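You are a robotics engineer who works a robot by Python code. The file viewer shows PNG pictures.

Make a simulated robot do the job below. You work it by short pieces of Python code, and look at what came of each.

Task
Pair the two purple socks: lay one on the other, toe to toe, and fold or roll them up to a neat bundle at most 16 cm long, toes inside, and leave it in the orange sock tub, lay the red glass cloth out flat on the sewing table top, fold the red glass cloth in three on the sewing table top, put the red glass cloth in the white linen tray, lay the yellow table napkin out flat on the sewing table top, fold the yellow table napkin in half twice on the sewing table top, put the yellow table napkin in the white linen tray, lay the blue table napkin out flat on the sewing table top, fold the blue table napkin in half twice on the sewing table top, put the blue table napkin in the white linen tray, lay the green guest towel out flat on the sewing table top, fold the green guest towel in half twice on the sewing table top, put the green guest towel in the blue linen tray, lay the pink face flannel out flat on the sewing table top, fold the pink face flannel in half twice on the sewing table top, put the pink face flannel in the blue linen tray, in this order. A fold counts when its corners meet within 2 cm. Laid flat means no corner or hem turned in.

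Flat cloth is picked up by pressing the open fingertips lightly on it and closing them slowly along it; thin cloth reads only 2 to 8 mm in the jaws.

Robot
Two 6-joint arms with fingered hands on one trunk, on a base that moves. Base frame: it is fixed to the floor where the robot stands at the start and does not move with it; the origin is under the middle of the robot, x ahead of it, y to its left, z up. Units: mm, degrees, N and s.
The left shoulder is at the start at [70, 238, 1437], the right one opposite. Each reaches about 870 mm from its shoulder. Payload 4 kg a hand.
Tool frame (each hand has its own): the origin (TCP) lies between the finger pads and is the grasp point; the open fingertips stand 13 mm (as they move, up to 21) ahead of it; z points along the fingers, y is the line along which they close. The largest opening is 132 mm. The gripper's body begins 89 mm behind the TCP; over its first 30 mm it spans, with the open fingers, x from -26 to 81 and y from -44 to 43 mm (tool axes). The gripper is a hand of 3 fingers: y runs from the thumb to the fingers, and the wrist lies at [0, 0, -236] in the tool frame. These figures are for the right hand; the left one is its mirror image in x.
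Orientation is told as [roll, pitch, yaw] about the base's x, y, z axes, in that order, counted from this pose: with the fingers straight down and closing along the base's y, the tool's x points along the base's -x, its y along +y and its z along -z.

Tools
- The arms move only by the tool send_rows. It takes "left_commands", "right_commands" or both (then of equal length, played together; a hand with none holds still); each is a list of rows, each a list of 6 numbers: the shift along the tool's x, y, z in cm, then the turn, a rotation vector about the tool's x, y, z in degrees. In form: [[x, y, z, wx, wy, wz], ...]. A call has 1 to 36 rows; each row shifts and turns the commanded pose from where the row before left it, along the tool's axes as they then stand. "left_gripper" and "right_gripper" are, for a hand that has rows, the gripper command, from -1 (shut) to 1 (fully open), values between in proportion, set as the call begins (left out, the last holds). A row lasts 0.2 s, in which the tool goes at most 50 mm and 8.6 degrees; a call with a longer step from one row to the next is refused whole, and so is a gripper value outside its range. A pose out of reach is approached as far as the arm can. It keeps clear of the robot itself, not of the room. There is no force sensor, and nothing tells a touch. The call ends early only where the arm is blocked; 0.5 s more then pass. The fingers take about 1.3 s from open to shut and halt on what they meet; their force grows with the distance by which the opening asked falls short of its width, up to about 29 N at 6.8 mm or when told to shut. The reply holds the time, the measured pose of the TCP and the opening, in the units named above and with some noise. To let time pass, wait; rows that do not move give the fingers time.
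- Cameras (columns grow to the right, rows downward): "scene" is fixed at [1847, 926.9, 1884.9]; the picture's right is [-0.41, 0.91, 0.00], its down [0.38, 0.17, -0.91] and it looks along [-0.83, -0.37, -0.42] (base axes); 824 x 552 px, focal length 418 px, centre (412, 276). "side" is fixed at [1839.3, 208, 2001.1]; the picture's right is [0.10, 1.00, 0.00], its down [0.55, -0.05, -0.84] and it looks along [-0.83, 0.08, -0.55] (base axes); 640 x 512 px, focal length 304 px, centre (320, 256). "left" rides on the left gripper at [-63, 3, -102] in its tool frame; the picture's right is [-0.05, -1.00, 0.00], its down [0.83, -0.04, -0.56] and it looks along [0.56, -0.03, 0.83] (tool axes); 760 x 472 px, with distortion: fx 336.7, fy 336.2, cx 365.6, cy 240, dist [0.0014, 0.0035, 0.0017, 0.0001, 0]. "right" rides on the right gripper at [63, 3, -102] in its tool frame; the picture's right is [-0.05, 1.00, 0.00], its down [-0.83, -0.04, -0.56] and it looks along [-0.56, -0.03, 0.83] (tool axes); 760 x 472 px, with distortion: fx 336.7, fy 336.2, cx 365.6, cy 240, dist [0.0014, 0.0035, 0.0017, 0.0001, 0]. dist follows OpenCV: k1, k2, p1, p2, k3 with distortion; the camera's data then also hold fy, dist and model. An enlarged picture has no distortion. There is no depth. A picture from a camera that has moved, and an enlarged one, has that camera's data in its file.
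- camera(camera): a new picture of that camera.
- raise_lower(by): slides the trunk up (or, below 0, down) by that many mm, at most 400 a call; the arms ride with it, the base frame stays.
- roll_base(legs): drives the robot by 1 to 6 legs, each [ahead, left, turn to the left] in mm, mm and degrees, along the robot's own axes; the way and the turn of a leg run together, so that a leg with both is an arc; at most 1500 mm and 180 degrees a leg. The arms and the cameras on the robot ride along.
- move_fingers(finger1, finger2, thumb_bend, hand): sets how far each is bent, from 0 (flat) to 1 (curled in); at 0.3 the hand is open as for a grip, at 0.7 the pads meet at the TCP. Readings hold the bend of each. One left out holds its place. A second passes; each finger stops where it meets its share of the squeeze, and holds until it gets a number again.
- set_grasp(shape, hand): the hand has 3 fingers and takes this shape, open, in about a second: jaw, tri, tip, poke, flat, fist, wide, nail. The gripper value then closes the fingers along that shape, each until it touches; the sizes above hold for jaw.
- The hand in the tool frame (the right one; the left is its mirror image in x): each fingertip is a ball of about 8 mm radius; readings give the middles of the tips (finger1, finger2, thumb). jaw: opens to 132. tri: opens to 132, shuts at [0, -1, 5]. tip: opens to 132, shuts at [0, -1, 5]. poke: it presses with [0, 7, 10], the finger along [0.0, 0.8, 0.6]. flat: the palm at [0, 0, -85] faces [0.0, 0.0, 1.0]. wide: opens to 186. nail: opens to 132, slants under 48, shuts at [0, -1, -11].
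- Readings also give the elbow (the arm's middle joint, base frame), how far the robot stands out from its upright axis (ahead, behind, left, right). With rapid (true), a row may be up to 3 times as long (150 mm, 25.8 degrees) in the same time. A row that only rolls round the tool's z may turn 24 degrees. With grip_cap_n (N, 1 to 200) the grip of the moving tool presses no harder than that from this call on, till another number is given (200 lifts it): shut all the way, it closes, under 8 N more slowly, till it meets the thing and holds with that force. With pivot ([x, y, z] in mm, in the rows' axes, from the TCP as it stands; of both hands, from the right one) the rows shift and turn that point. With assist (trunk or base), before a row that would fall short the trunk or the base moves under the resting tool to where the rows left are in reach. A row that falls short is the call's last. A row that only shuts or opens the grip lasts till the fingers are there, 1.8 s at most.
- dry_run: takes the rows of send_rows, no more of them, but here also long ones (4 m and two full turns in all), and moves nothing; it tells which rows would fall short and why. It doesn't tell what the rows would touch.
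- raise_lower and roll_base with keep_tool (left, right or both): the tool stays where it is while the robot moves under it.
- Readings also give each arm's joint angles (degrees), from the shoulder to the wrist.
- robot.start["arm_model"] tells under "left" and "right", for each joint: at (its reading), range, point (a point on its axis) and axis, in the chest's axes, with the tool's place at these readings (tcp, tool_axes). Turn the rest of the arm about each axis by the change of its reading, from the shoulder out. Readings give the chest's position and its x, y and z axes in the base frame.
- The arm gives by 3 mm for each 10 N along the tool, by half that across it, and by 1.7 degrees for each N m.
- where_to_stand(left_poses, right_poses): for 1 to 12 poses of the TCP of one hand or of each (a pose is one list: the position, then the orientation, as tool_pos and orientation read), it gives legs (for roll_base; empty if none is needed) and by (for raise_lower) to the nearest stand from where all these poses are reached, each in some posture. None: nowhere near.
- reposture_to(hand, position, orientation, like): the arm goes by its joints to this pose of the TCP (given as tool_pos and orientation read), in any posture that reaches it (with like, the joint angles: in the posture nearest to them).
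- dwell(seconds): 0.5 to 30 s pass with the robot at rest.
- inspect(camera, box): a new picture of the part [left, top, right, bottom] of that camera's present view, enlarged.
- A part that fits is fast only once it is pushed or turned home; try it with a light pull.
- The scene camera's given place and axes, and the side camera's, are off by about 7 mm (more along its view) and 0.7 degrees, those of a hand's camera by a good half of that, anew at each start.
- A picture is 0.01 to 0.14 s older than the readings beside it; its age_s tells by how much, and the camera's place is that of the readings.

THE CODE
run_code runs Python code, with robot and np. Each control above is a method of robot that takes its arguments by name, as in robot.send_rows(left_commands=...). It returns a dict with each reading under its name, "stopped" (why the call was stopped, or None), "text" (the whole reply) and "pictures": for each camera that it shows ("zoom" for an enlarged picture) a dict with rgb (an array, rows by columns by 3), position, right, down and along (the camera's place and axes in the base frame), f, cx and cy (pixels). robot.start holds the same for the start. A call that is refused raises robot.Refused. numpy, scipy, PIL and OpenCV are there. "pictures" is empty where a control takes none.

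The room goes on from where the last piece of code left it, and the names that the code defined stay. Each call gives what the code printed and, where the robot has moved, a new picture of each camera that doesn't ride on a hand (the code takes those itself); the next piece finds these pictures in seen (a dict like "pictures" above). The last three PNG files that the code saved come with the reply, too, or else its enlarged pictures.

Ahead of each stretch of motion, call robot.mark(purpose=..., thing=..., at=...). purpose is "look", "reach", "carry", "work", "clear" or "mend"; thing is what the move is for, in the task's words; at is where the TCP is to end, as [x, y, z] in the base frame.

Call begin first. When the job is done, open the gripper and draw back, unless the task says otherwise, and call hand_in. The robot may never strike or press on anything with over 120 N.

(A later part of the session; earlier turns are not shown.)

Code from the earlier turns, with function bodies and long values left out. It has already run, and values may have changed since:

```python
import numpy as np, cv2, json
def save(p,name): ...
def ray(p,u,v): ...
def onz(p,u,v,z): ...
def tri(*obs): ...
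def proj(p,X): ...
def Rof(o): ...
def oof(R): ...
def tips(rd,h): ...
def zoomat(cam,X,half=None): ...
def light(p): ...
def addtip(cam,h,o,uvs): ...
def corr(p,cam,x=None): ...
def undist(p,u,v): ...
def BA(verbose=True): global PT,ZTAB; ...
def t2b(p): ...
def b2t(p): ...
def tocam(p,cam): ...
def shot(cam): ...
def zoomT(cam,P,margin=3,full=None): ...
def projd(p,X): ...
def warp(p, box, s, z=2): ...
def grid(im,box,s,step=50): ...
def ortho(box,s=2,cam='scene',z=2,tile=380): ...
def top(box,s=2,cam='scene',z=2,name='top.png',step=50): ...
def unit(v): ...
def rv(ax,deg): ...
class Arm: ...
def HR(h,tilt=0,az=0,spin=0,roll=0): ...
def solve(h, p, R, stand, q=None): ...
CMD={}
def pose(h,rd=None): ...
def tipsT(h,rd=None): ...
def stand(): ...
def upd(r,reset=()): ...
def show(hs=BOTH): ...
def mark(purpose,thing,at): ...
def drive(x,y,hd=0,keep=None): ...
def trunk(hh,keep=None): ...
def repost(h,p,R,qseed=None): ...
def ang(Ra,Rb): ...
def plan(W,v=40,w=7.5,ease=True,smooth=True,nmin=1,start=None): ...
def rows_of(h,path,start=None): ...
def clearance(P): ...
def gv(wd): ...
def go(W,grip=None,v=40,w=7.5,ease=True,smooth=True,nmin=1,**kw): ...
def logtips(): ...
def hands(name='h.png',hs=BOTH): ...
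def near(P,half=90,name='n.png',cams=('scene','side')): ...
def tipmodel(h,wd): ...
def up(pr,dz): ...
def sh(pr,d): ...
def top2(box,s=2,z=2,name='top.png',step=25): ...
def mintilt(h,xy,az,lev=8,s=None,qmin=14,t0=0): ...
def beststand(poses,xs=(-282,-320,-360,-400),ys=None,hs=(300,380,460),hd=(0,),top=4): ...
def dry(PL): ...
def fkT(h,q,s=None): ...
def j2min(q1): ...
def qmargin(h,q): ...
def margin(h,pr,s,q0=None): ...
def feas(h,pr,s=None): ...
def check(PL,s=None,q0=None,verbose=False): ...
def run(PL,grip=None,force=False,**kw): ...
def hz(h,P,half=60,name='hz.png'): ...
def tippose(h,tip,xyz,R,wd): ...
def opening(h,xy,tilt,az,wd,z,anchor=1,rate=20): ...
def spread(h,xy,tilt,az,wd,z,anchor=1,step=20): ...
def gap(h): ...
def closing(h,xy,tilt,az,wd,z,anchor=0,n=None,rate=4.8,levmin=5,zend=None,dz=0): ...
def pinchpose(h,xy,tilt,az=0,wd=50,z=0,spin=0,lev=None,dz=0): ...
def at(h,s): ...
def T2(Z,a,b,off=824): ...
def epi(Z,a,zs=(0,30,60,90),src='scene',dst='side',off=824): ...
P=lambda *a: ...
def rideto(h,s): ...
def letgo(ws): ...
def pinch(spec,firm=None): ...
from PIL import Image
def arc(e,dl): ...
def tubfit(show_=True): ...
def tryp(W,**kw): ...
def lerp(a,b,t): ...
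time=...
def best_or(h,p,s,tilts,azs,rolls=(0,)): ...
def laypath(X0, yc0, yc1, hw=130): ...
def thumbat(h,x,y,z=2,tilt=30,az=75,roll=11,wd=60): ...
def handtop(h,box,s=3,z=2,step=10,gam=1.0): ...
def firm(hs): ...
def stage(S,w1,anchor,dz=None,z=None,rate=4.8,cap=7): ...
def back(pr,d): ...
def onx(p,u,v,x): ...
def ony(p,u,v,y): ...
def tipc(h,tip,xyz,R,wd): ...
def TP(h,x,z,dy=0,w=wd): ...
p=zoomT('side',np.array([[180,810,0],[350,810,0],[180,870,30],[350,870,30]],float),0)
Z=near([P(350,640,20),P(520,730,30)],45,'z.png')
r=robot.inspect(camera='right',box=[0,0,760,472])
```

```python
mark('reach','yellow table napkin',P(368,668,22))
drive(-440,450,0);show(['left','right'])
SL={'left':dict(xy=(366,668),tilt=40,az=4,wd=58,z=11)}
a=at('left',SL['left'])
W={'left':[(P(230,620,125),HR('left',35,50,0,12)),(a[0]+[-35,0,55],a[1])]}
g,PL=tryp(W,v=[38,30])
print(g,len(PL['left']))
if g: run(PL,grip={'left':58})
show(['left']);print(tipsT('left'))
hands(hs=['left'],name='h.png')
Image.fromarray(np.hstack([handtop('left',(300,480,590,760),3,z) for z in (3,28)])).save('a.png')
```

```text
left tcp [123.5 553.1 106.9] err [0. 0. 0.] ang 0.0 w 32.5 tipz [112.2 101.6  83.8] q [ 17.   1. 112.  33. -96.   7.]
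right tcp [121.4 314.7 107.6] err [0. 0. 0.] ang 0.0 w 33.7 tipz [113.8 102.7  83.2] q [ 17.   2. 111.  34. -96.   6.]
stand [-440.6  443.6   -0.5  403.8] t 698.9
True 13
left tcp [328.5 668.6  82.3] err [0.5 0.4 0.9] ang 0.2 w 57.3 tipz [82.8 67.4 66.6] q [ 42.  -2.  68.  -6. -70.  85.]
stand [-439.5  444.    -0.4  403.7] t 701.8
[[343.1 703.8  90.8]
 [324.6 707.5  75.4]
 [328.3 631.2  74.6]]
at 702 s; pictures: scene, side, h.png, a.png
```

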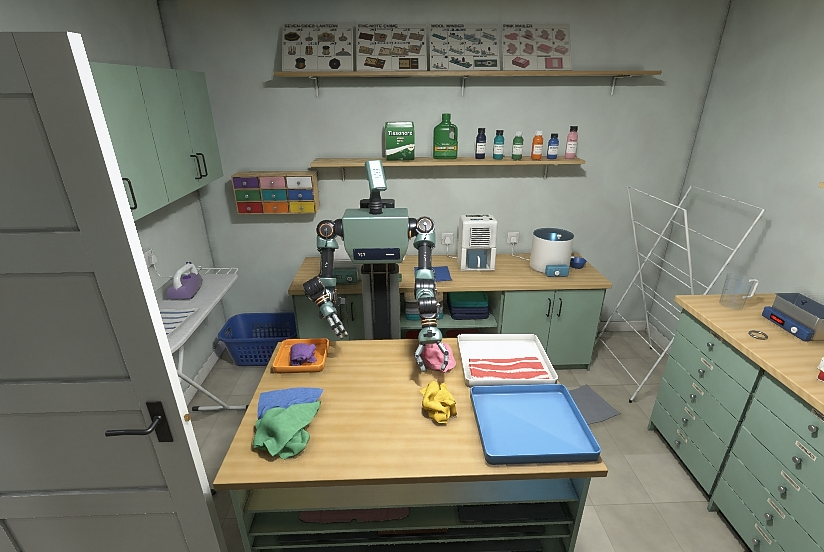

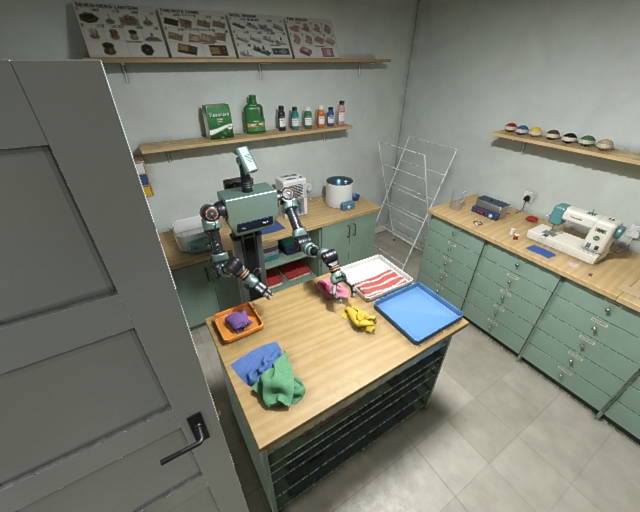

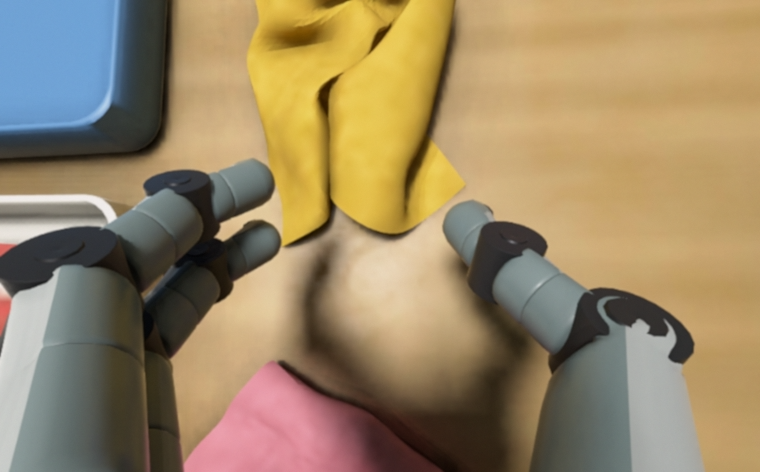

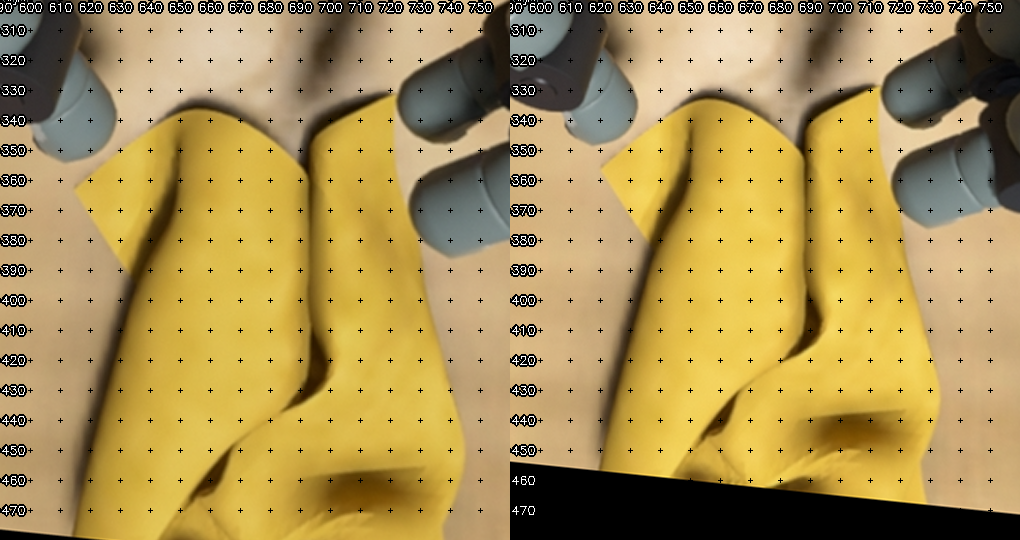

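```python
for t in (24,28,32): print(t,round(float(margin('left',pinchpose('left',(353,712),t,0,26,4),stand())),1))
SL={'left':dict(xy=(353,712),tilt=28,az=0,wd=28,z=4)}
a=at('left',SL['left'])
g,PL=tryp({'left':[sh(a,[-8,0,26])]},v=16)
if g: run(PL,grip={'left':28})
show(['left']);print(tipsT('left'))
hands(hs=['left'],name='h.png')
Z=near([P(350,710,15)],60,'z.png')
Image.fromarray(np.hstack([handtop('left',(300,420,650,770),4,z) for z in (3,18)])).save('a.png')
```

```text
24 0.1
28 4.9
32 14.2
left tcp [341.7 711.6  45.2] err [-1.2 -0.2  0.3] ang 0.3 w 28.6 tipz [42.1 30.4 29.9] q [ 56.   0.  41.  -8. -68.  89.]
stand [-439.4  444.3   -0.5  403.7] t 703.6
[[354.3 733.3  50.1]
 [333.9 735.8  38.4]
 [343.8 689.7  37.9]]
at 704 s; pictures: scene, side, h.png, z.png, a.png
```

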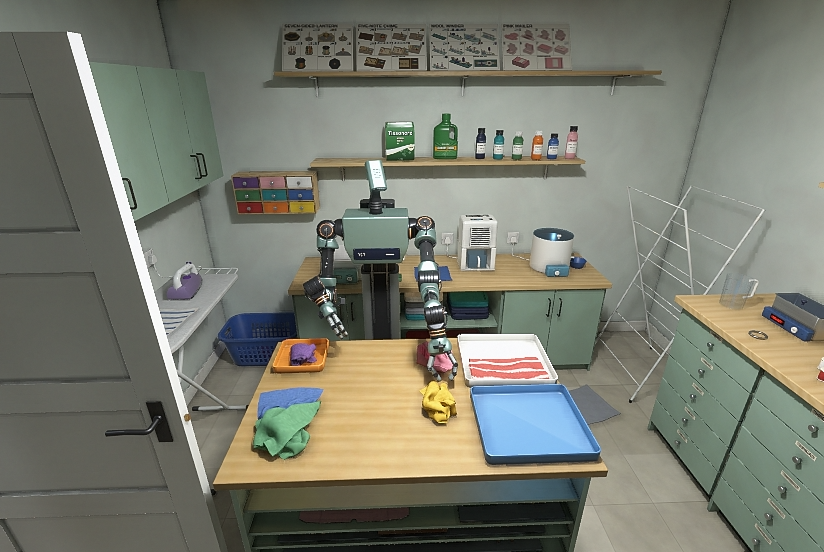

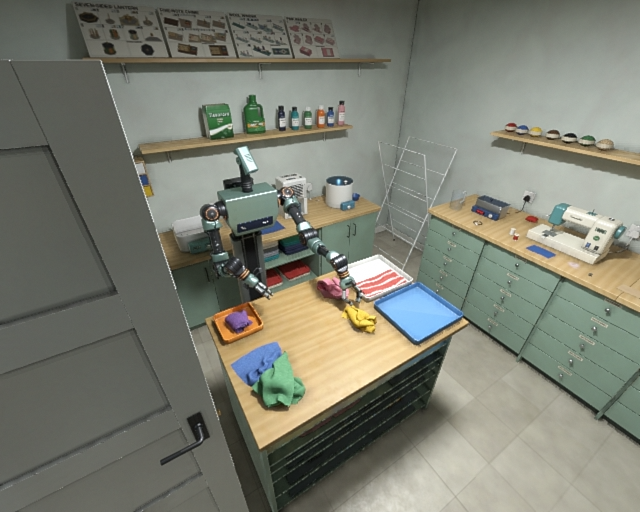

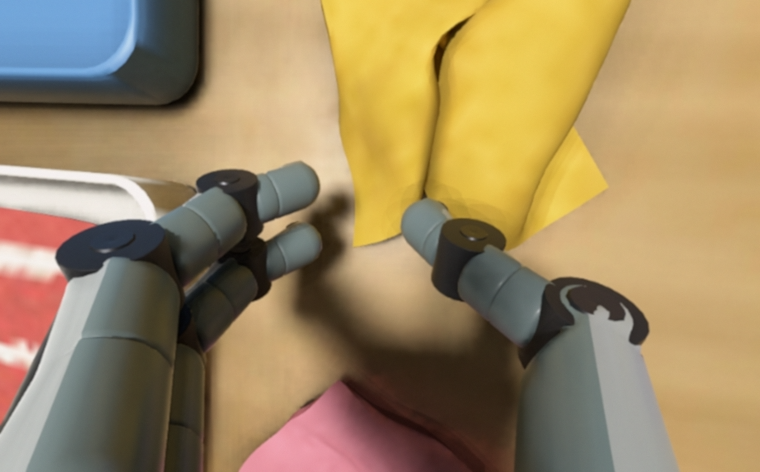

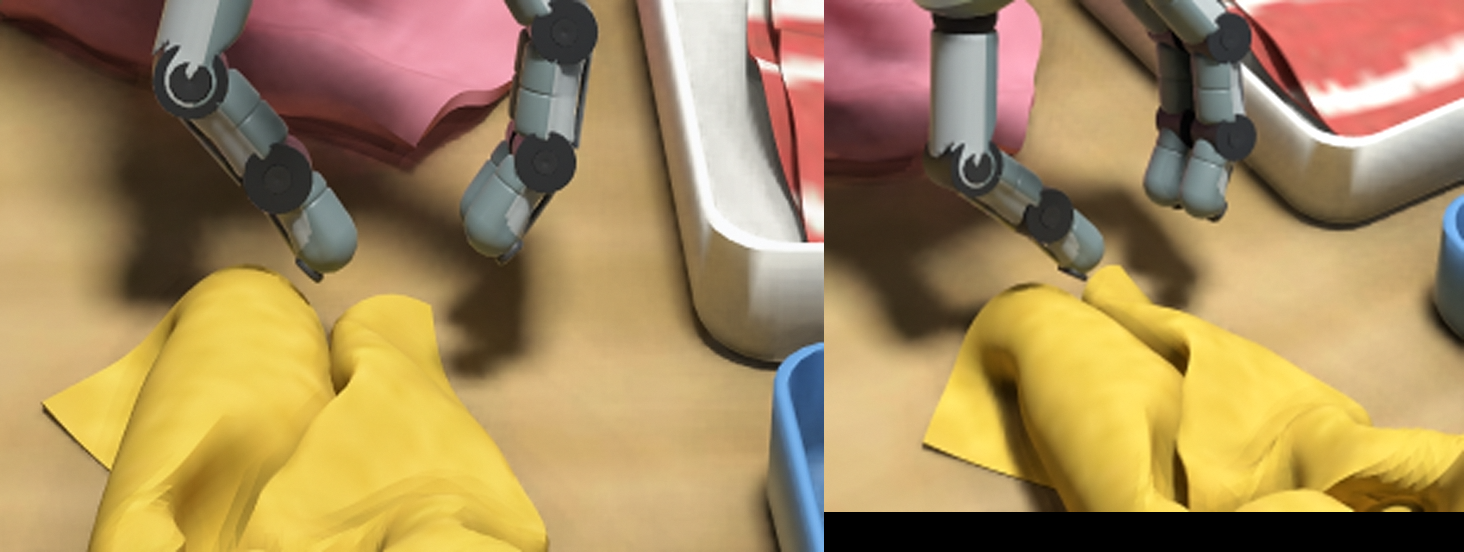

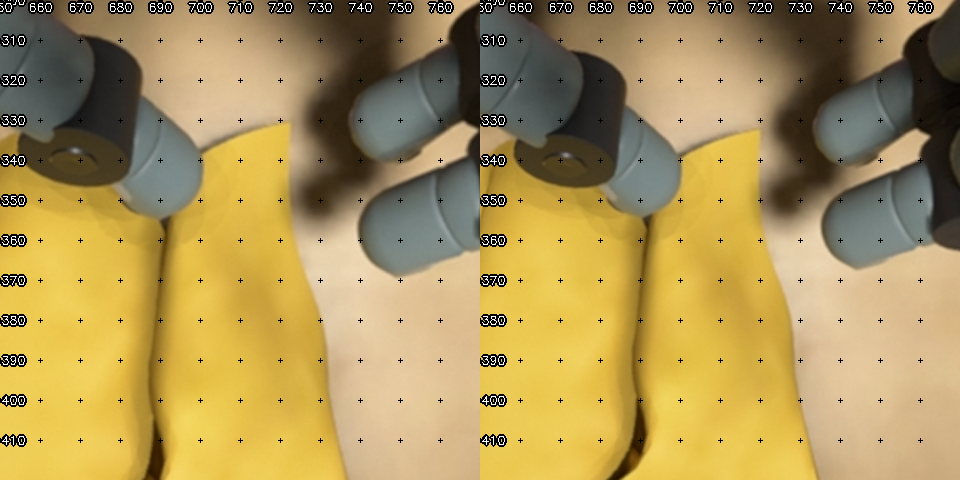

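```python
SL={'left':dict(xy=(352,710),tilt=28,az=0,wd=28,z=3.5)}
a=at('left',SL['left'])
run(plan({'left':[sh(a,[-12,0,4]),a]},v=[9,5]));show(['left'])
hands(hs=['left'],name='b.png')
stage(SL,0,0,z=3.5);firm(['left'])
hands(hs=['left'],name='h.png')
Z=near([P(350,710,15)],60,'z.png')
```

```text
left tcp [348.5 711.5  20. ] err [-1.3  1.7  1.6] ang 0.2 w 28.1 tipz [16.9  5.1  5.5] q [ 59.   0.  29.  -9. -60.  91.]
stand [-439.6  444.2   -0.4  403.7] t 705.5
gaps {'left': array([8.2, 6.2])}
at 708 s; pictures: scene, side, b.png, h.png, z.png
```

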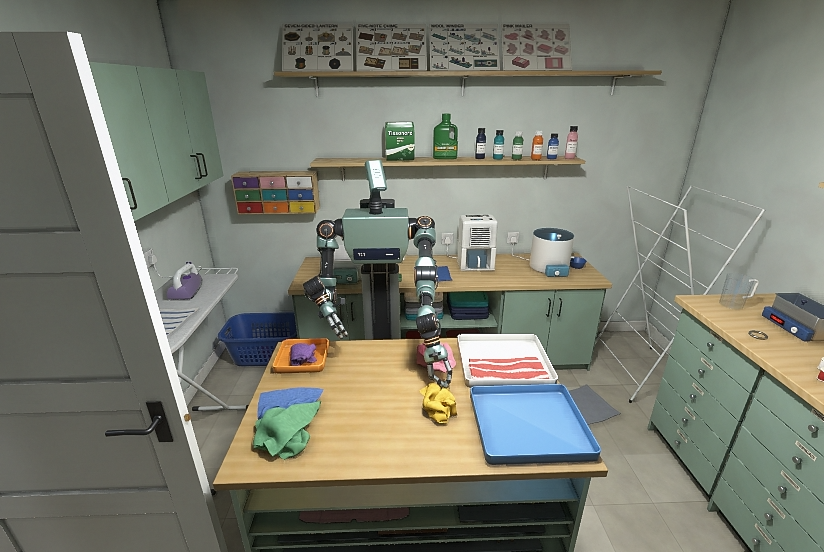

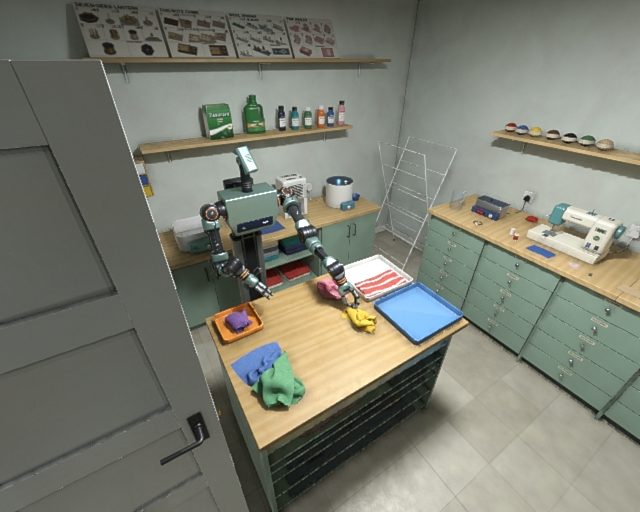

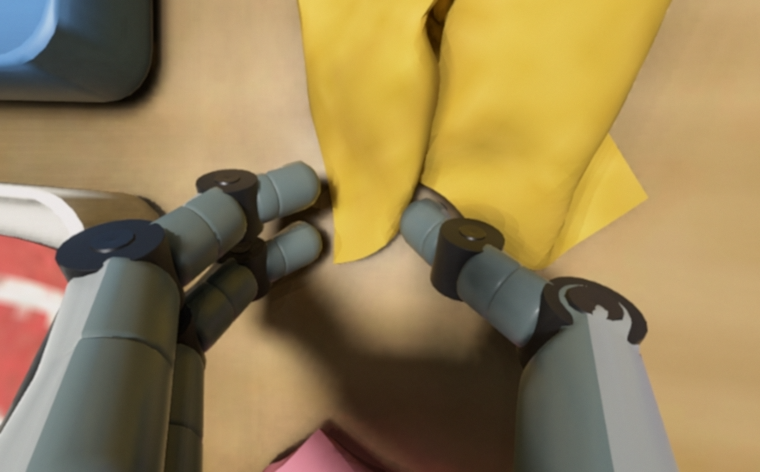

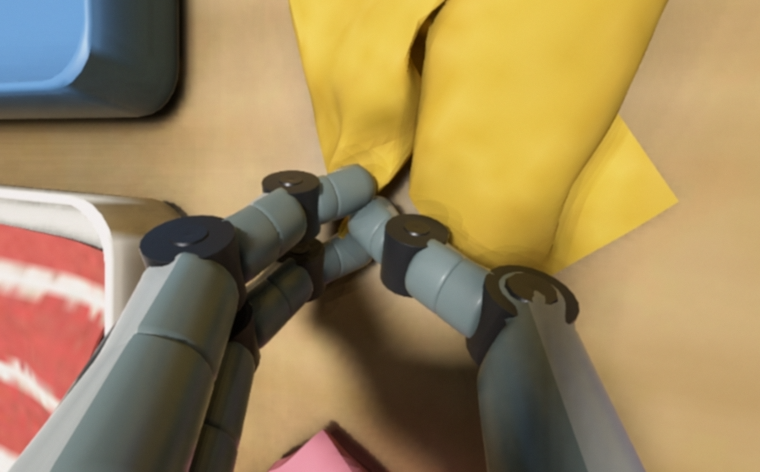

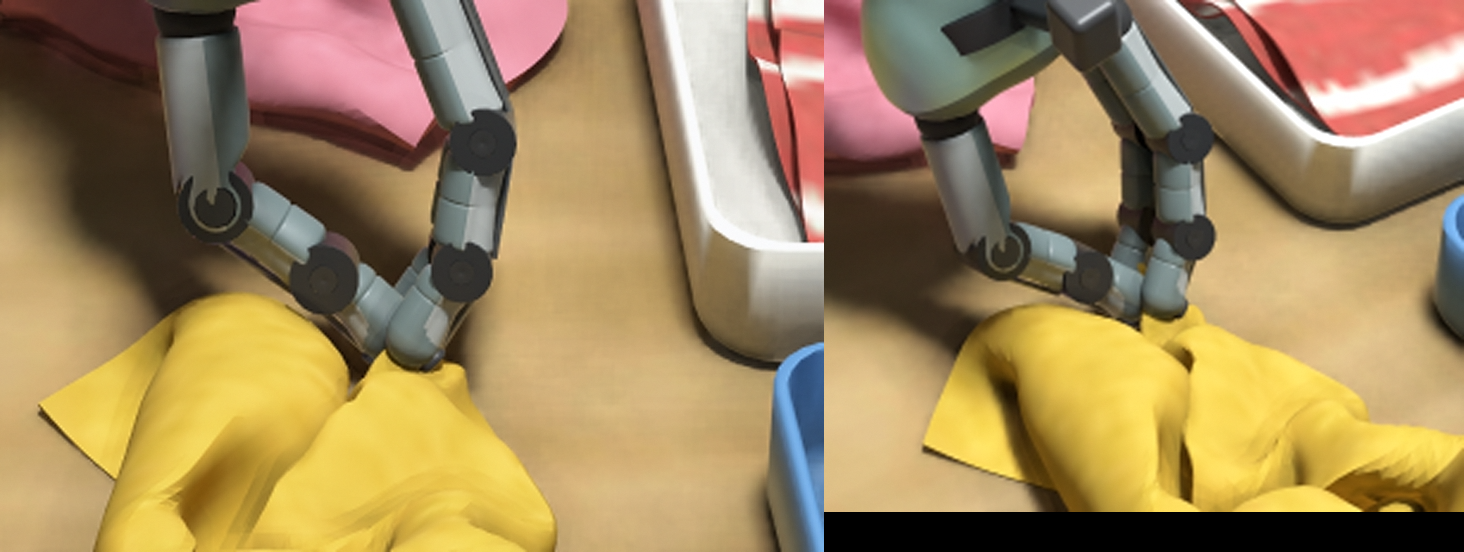

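```python
run(plan({'left':[sh(CMD['left'],[-4,0,24])]},v=9));print(gap('left'))
hands(hs=['left'],name='h.png')
Z=near([P(360,710,15)],60,'z.png')
Image.fromarray(np.hstack([handtop('left',(310,450,640,780),3.5,z) for z in (3,18)])).save('a.png')
```

```text
[9.4 7. ]
at 711 s; pictures: scene, side, h.png, z.png, a.png
```

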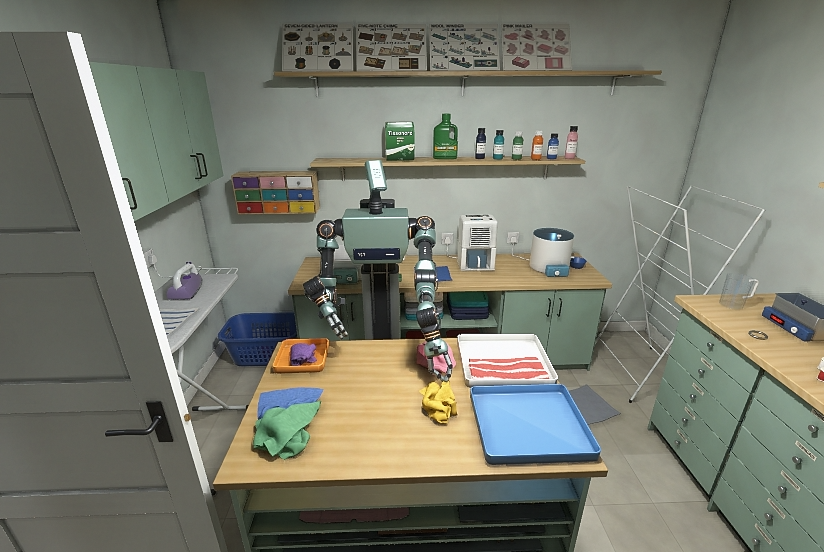

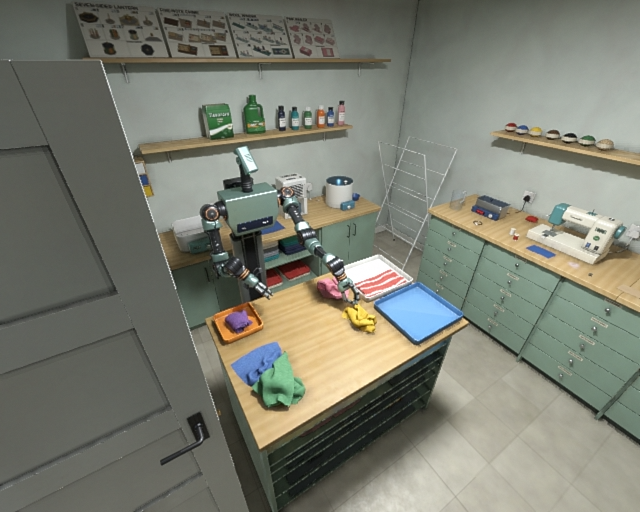

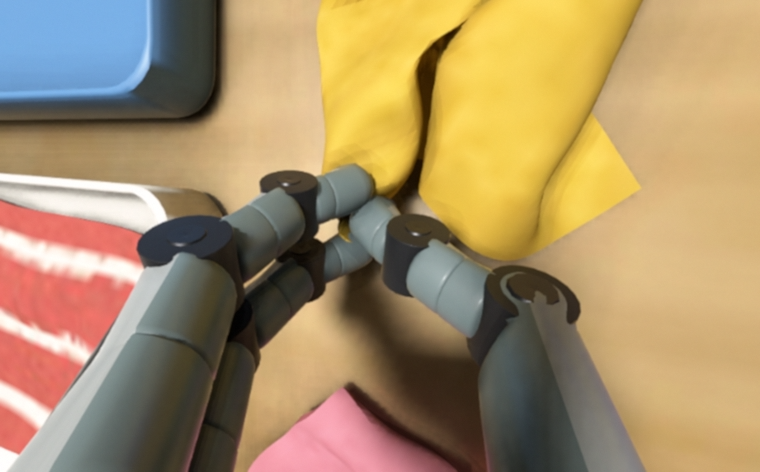

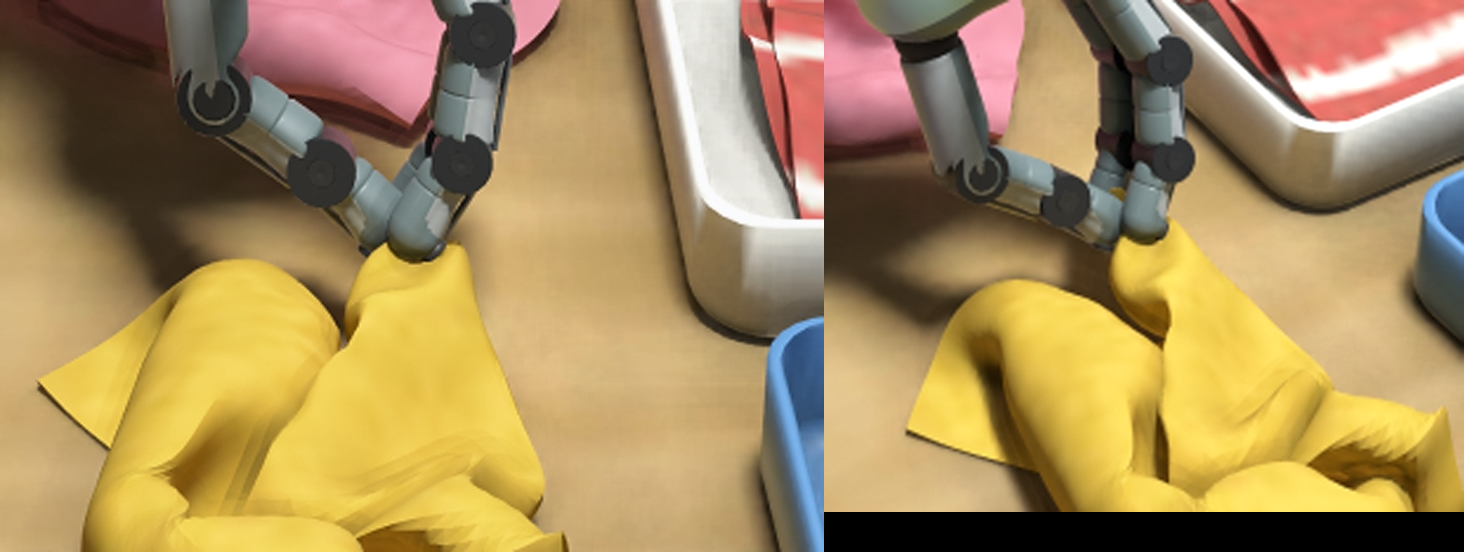

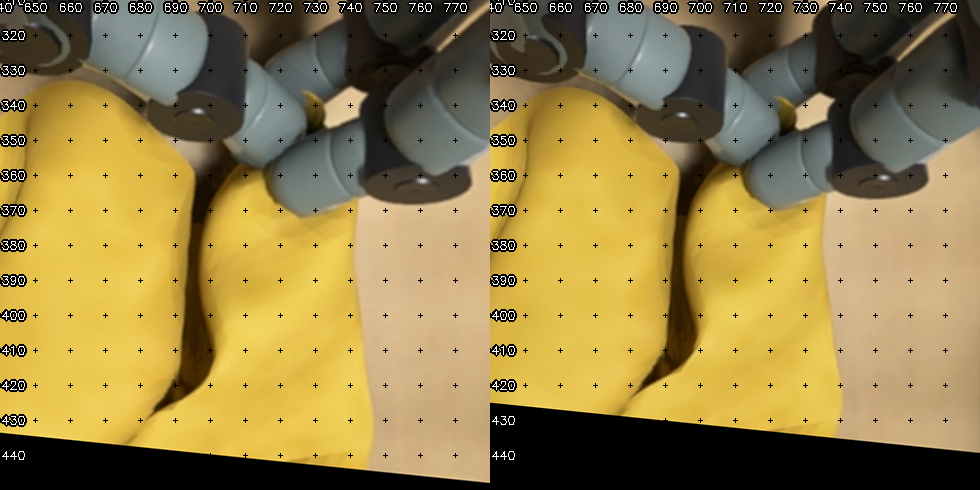

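```python
mark('carry','yellow table napkin',P(230,490,470))
W={'left':[(P(350,690,150),HR('left',34,10,0,14)),(P(335,640,300),HR('left',46,35,0,6)),(P(290,560,420),HR('left',58,58,0,0)),(P(230,490,470),HR('left',66,70,0,0))]}
g,PL=tryp(W,v=[18,28,28,22])
print(g,len(PL['left']))
if g: run(PL)
time.sleep(2)
show(['left']);print(gap('left'))
Z=near([P(230,490,470),P(230,490,90)],90,'z.png')
```

```text
True 24
left tcp [227.1 489.  471.3] err [-2.9 -1.   1.3] ang 0.2 w 0.2 tipz [472.2 450.1 461.8] q [ 72.   2.  73.  62. -99.  56.]
stand [-439.5  444.1   -0.5  403.7] t 716.8
[8.  7.7]
at 719 s; pictures: scene, side, z.png
```

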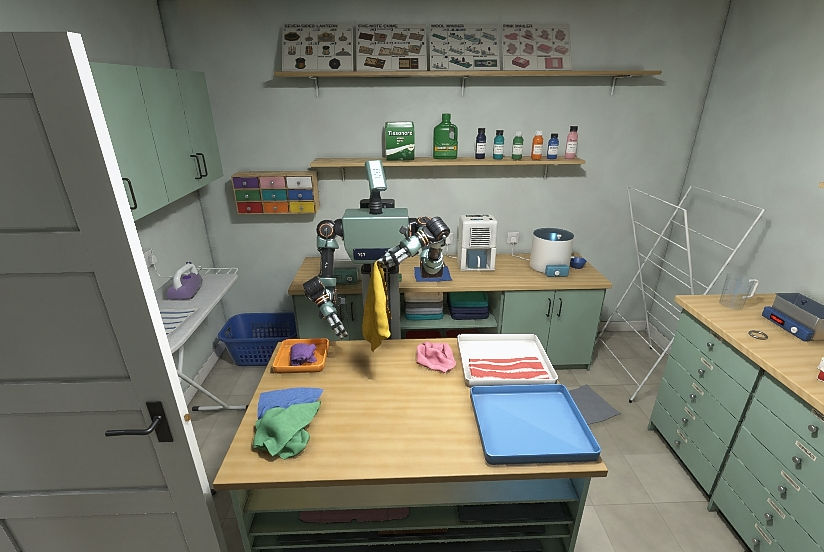

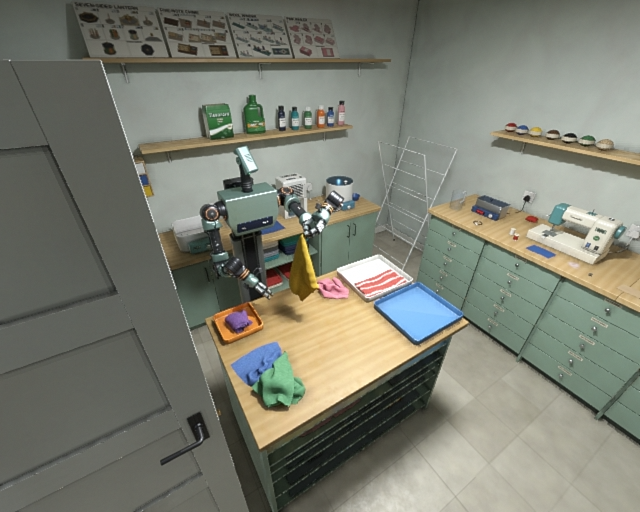

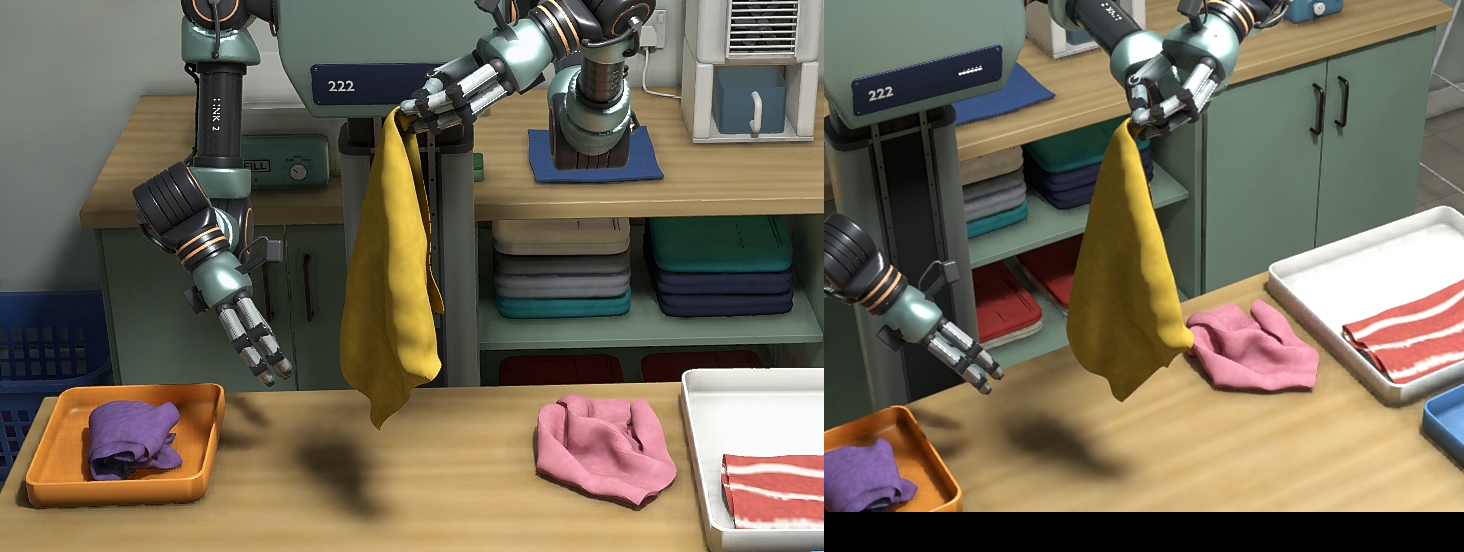

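```python
Z=near([P(235,475,260),P(235,475,110)],75,'z.png')
hands(name='h.png')
```

```text
at 721 s; pictures: z.png, h.png
```

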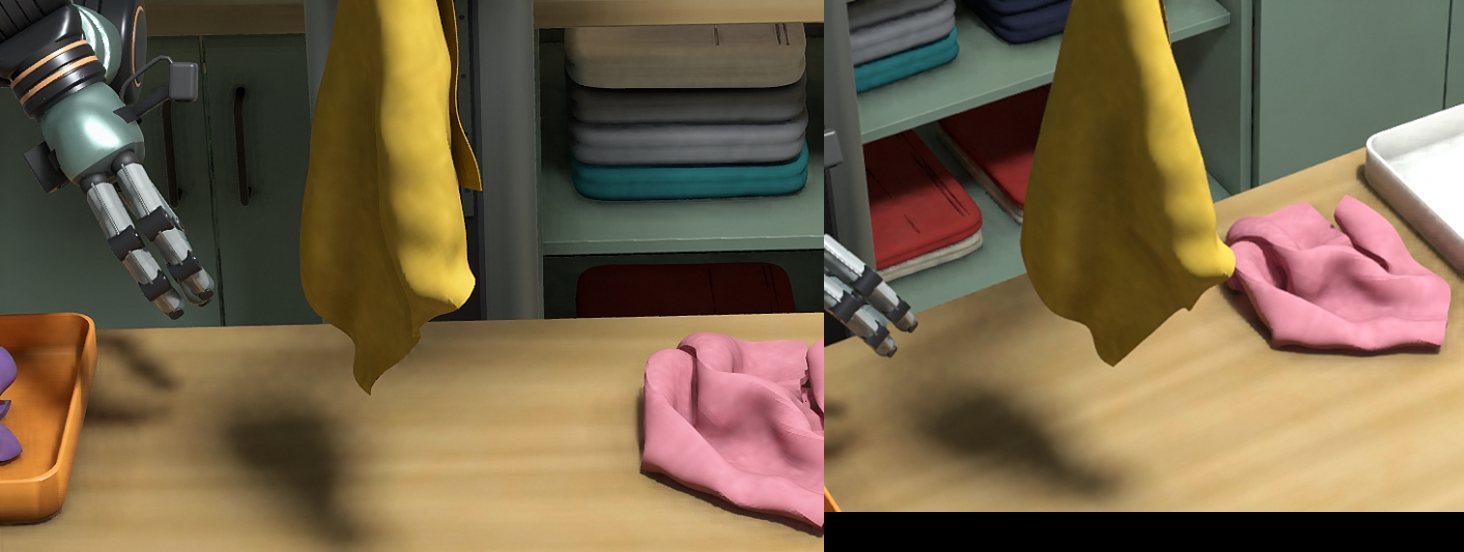

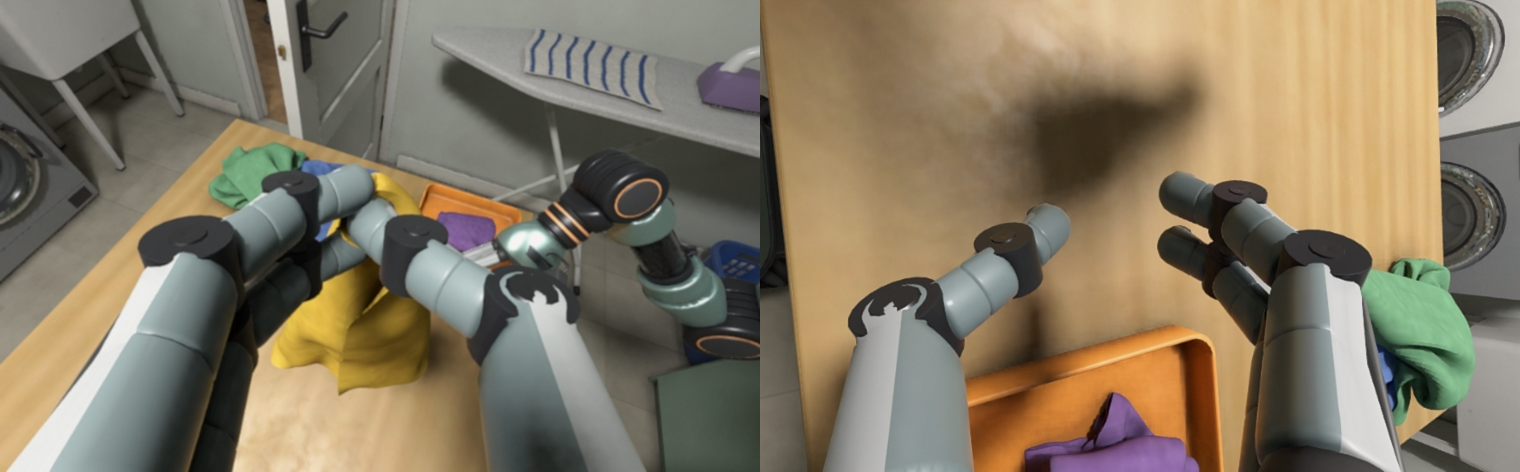

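```python
r=robot.inspect(camera='left',box=[240,250,460,420]);pl=tocam(r['pictures']['zoom'],'left');Image.fromarray(pl['rgb']).save('l.png')
Z=near([P(235,485,230),P(235,485,150)],55,'z.png')
```

```text
at 721 s; pictures: l.png, z.png
```

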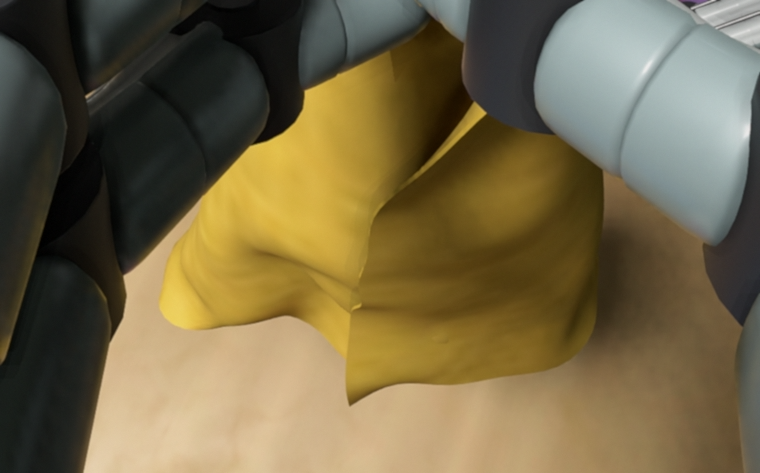

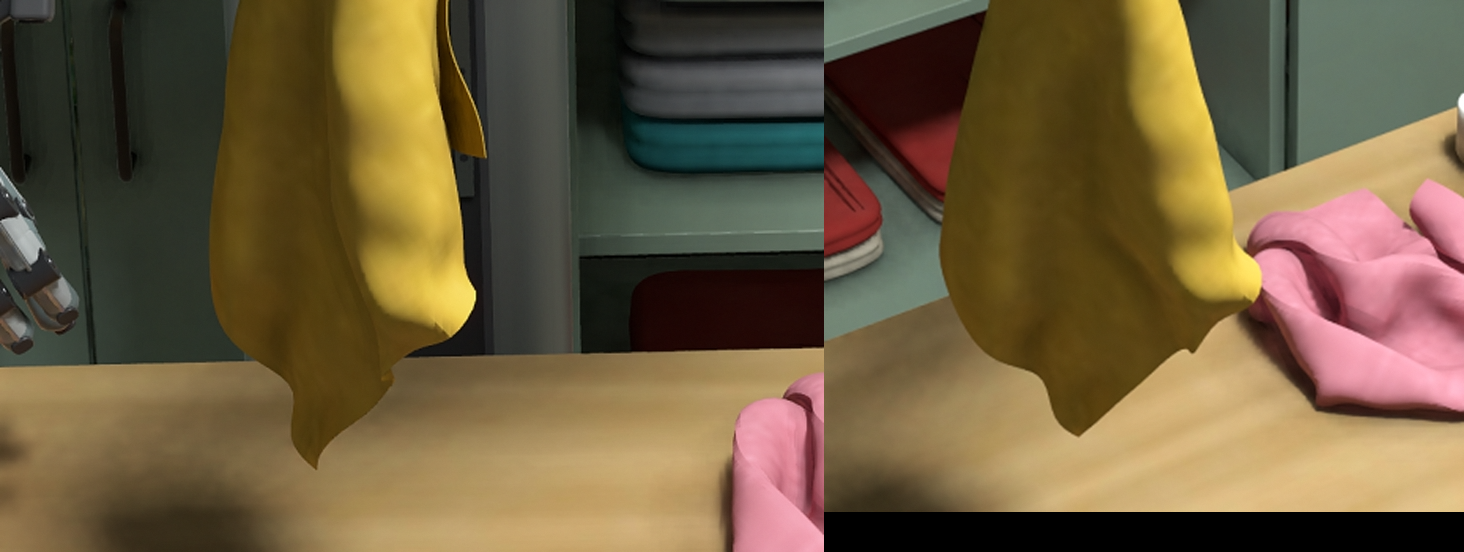

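```python
c=tri((Z['scene'],487,158),(pl,351,405));print('corner',c)
print('low',T2(Z,(317,469),(1080,436)))
print('lobe',T2(Z,(474,297),(1261,280)))
print('left lobe',T2(Z,(212,280),(941,270)))
z=c[0][2]
for n,uv in dict(a=(351,405),b=(420,385),c=(520,376),d=(595,330),e=(349,310),f=(345,358),g=(290,316),h=(180,327)).items(): print(n,onz(pl,*uv,z).round(),onz(pl,*uv,z-20).round())
```

```text
corner (array([228.4, 512.3, 239.5]), [1.4, 1.4])
low (array([245.3, 440.7, 103.9]), [0.2, 0.2])
lobe (array([303.6, 507.3, 217.2]), [3.7, 3.7])
left lobe (array([183.6, 400.3, 168.2]), [9.6, 9.6])
a [228. 511. 240.] [230. 509. 220.]
b [210. 497. 240.] [210. 494. 220.]
c [181. 483. 240.] [179. 479. 220.]
d [162. 460. 240.] [159. 454. 220.]
e [241. 484. 240.] [243. 480. 220.]
f [236. 499. 240.] [238. 496. 220.]
g [258. 494. 240.] [261. 490. 220.]
h [290. 510. 240.] [295. 508. 220.]
at 721 s; pictures: none, as the robot has not moved
```

```python
W={'left':[(P(230,500,478),HR('left',66,70,70,0)),(P(230,510,485),HR('left',66,70,138,0))],
   'right':[(P(170,310,170),HR('right',62,82,0,14)),(P(215,330,215),HR('right',98,78,0,0))]}
g,PL=tryp(W,v=20,w=7)
print(g,len(PL['left']))
mark('reach','yellow table napkin',P(225,450,245))
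if g: run(PL,grip={'right':30})
time.sleep(2)
show(['left','right']);print(gap('left'))
Z=near([P(235,490,330),P(235,490,130)],75,'z.png');hands(name='h.png')
```

```text
True 21
left tcp [228.5 512.1 485.3] err [-1.5  2.1  0.3] ang 0.3 w 0.2 tipz [468.9 486.  474.2] q [  74.    5.   71.   64. -100.  -82.]
right tcp [214.6 328.5 214.6] err [-0.4 -1.5 -0.4] ang 0.0 w 28.3 tipz [219.  195.2 207.4] q [ 40.  11.  56. 106. -84.   5.]
stand [-439.   444.1   -0.5  403.7] t 726.1
[5.7 8.3]
at 729 s; pictures: scene, side, z.png, h.png
```

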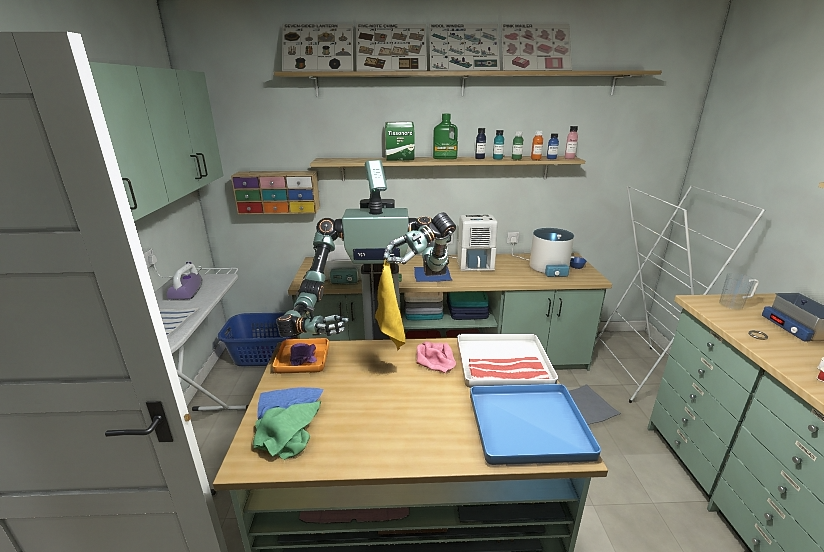

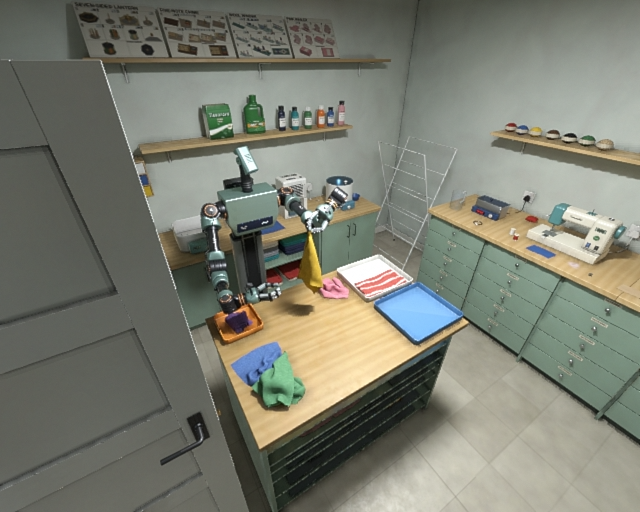

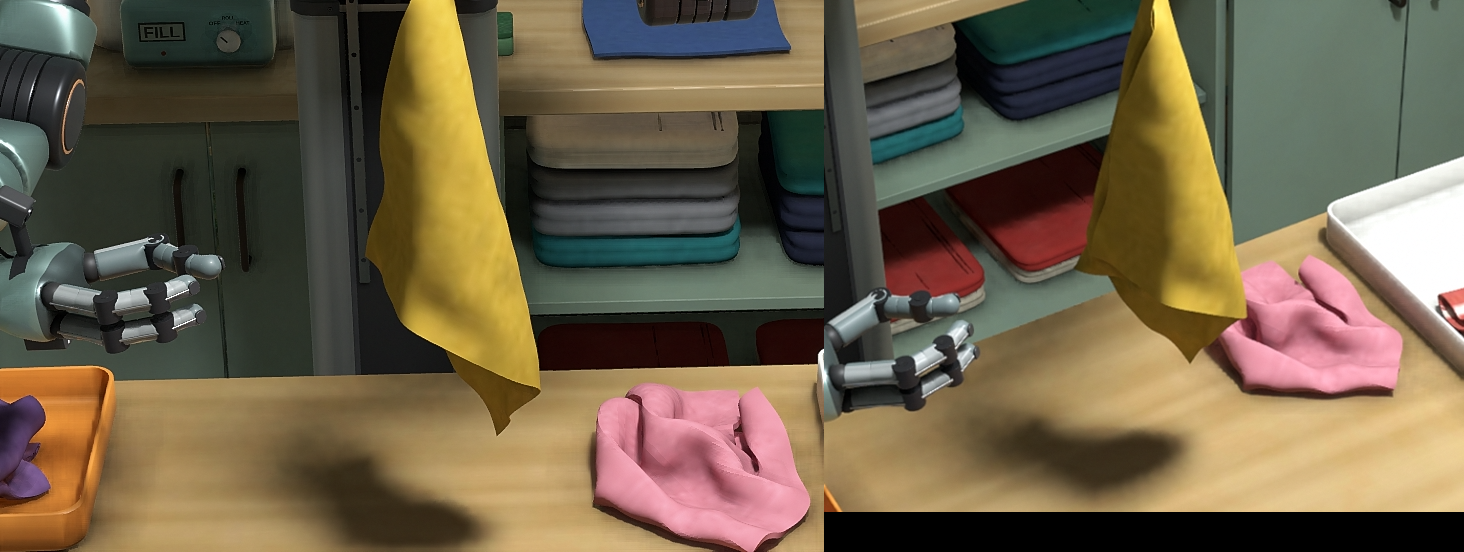

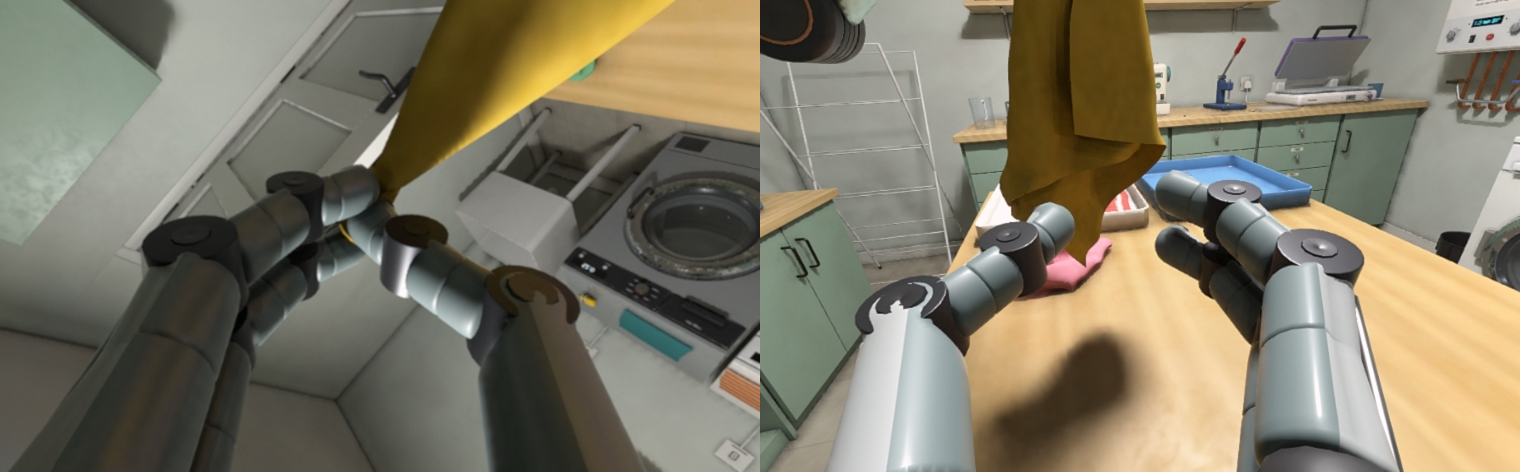

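```python
r=robot.inspect(camera='right',box=[200,20,460,270]);pr_=tocam(r['pictures']['zoom'],'right');Image.fromarray(np.clip(255*(pr_['rgb']/255.)**0.6,0,255).astype('uint8')).save('r.png')
Z=near([P(235,480,260),P(235,480,200)],55,'z.png')
```

```text
at 731 s; pictures: r.png, z.png
```

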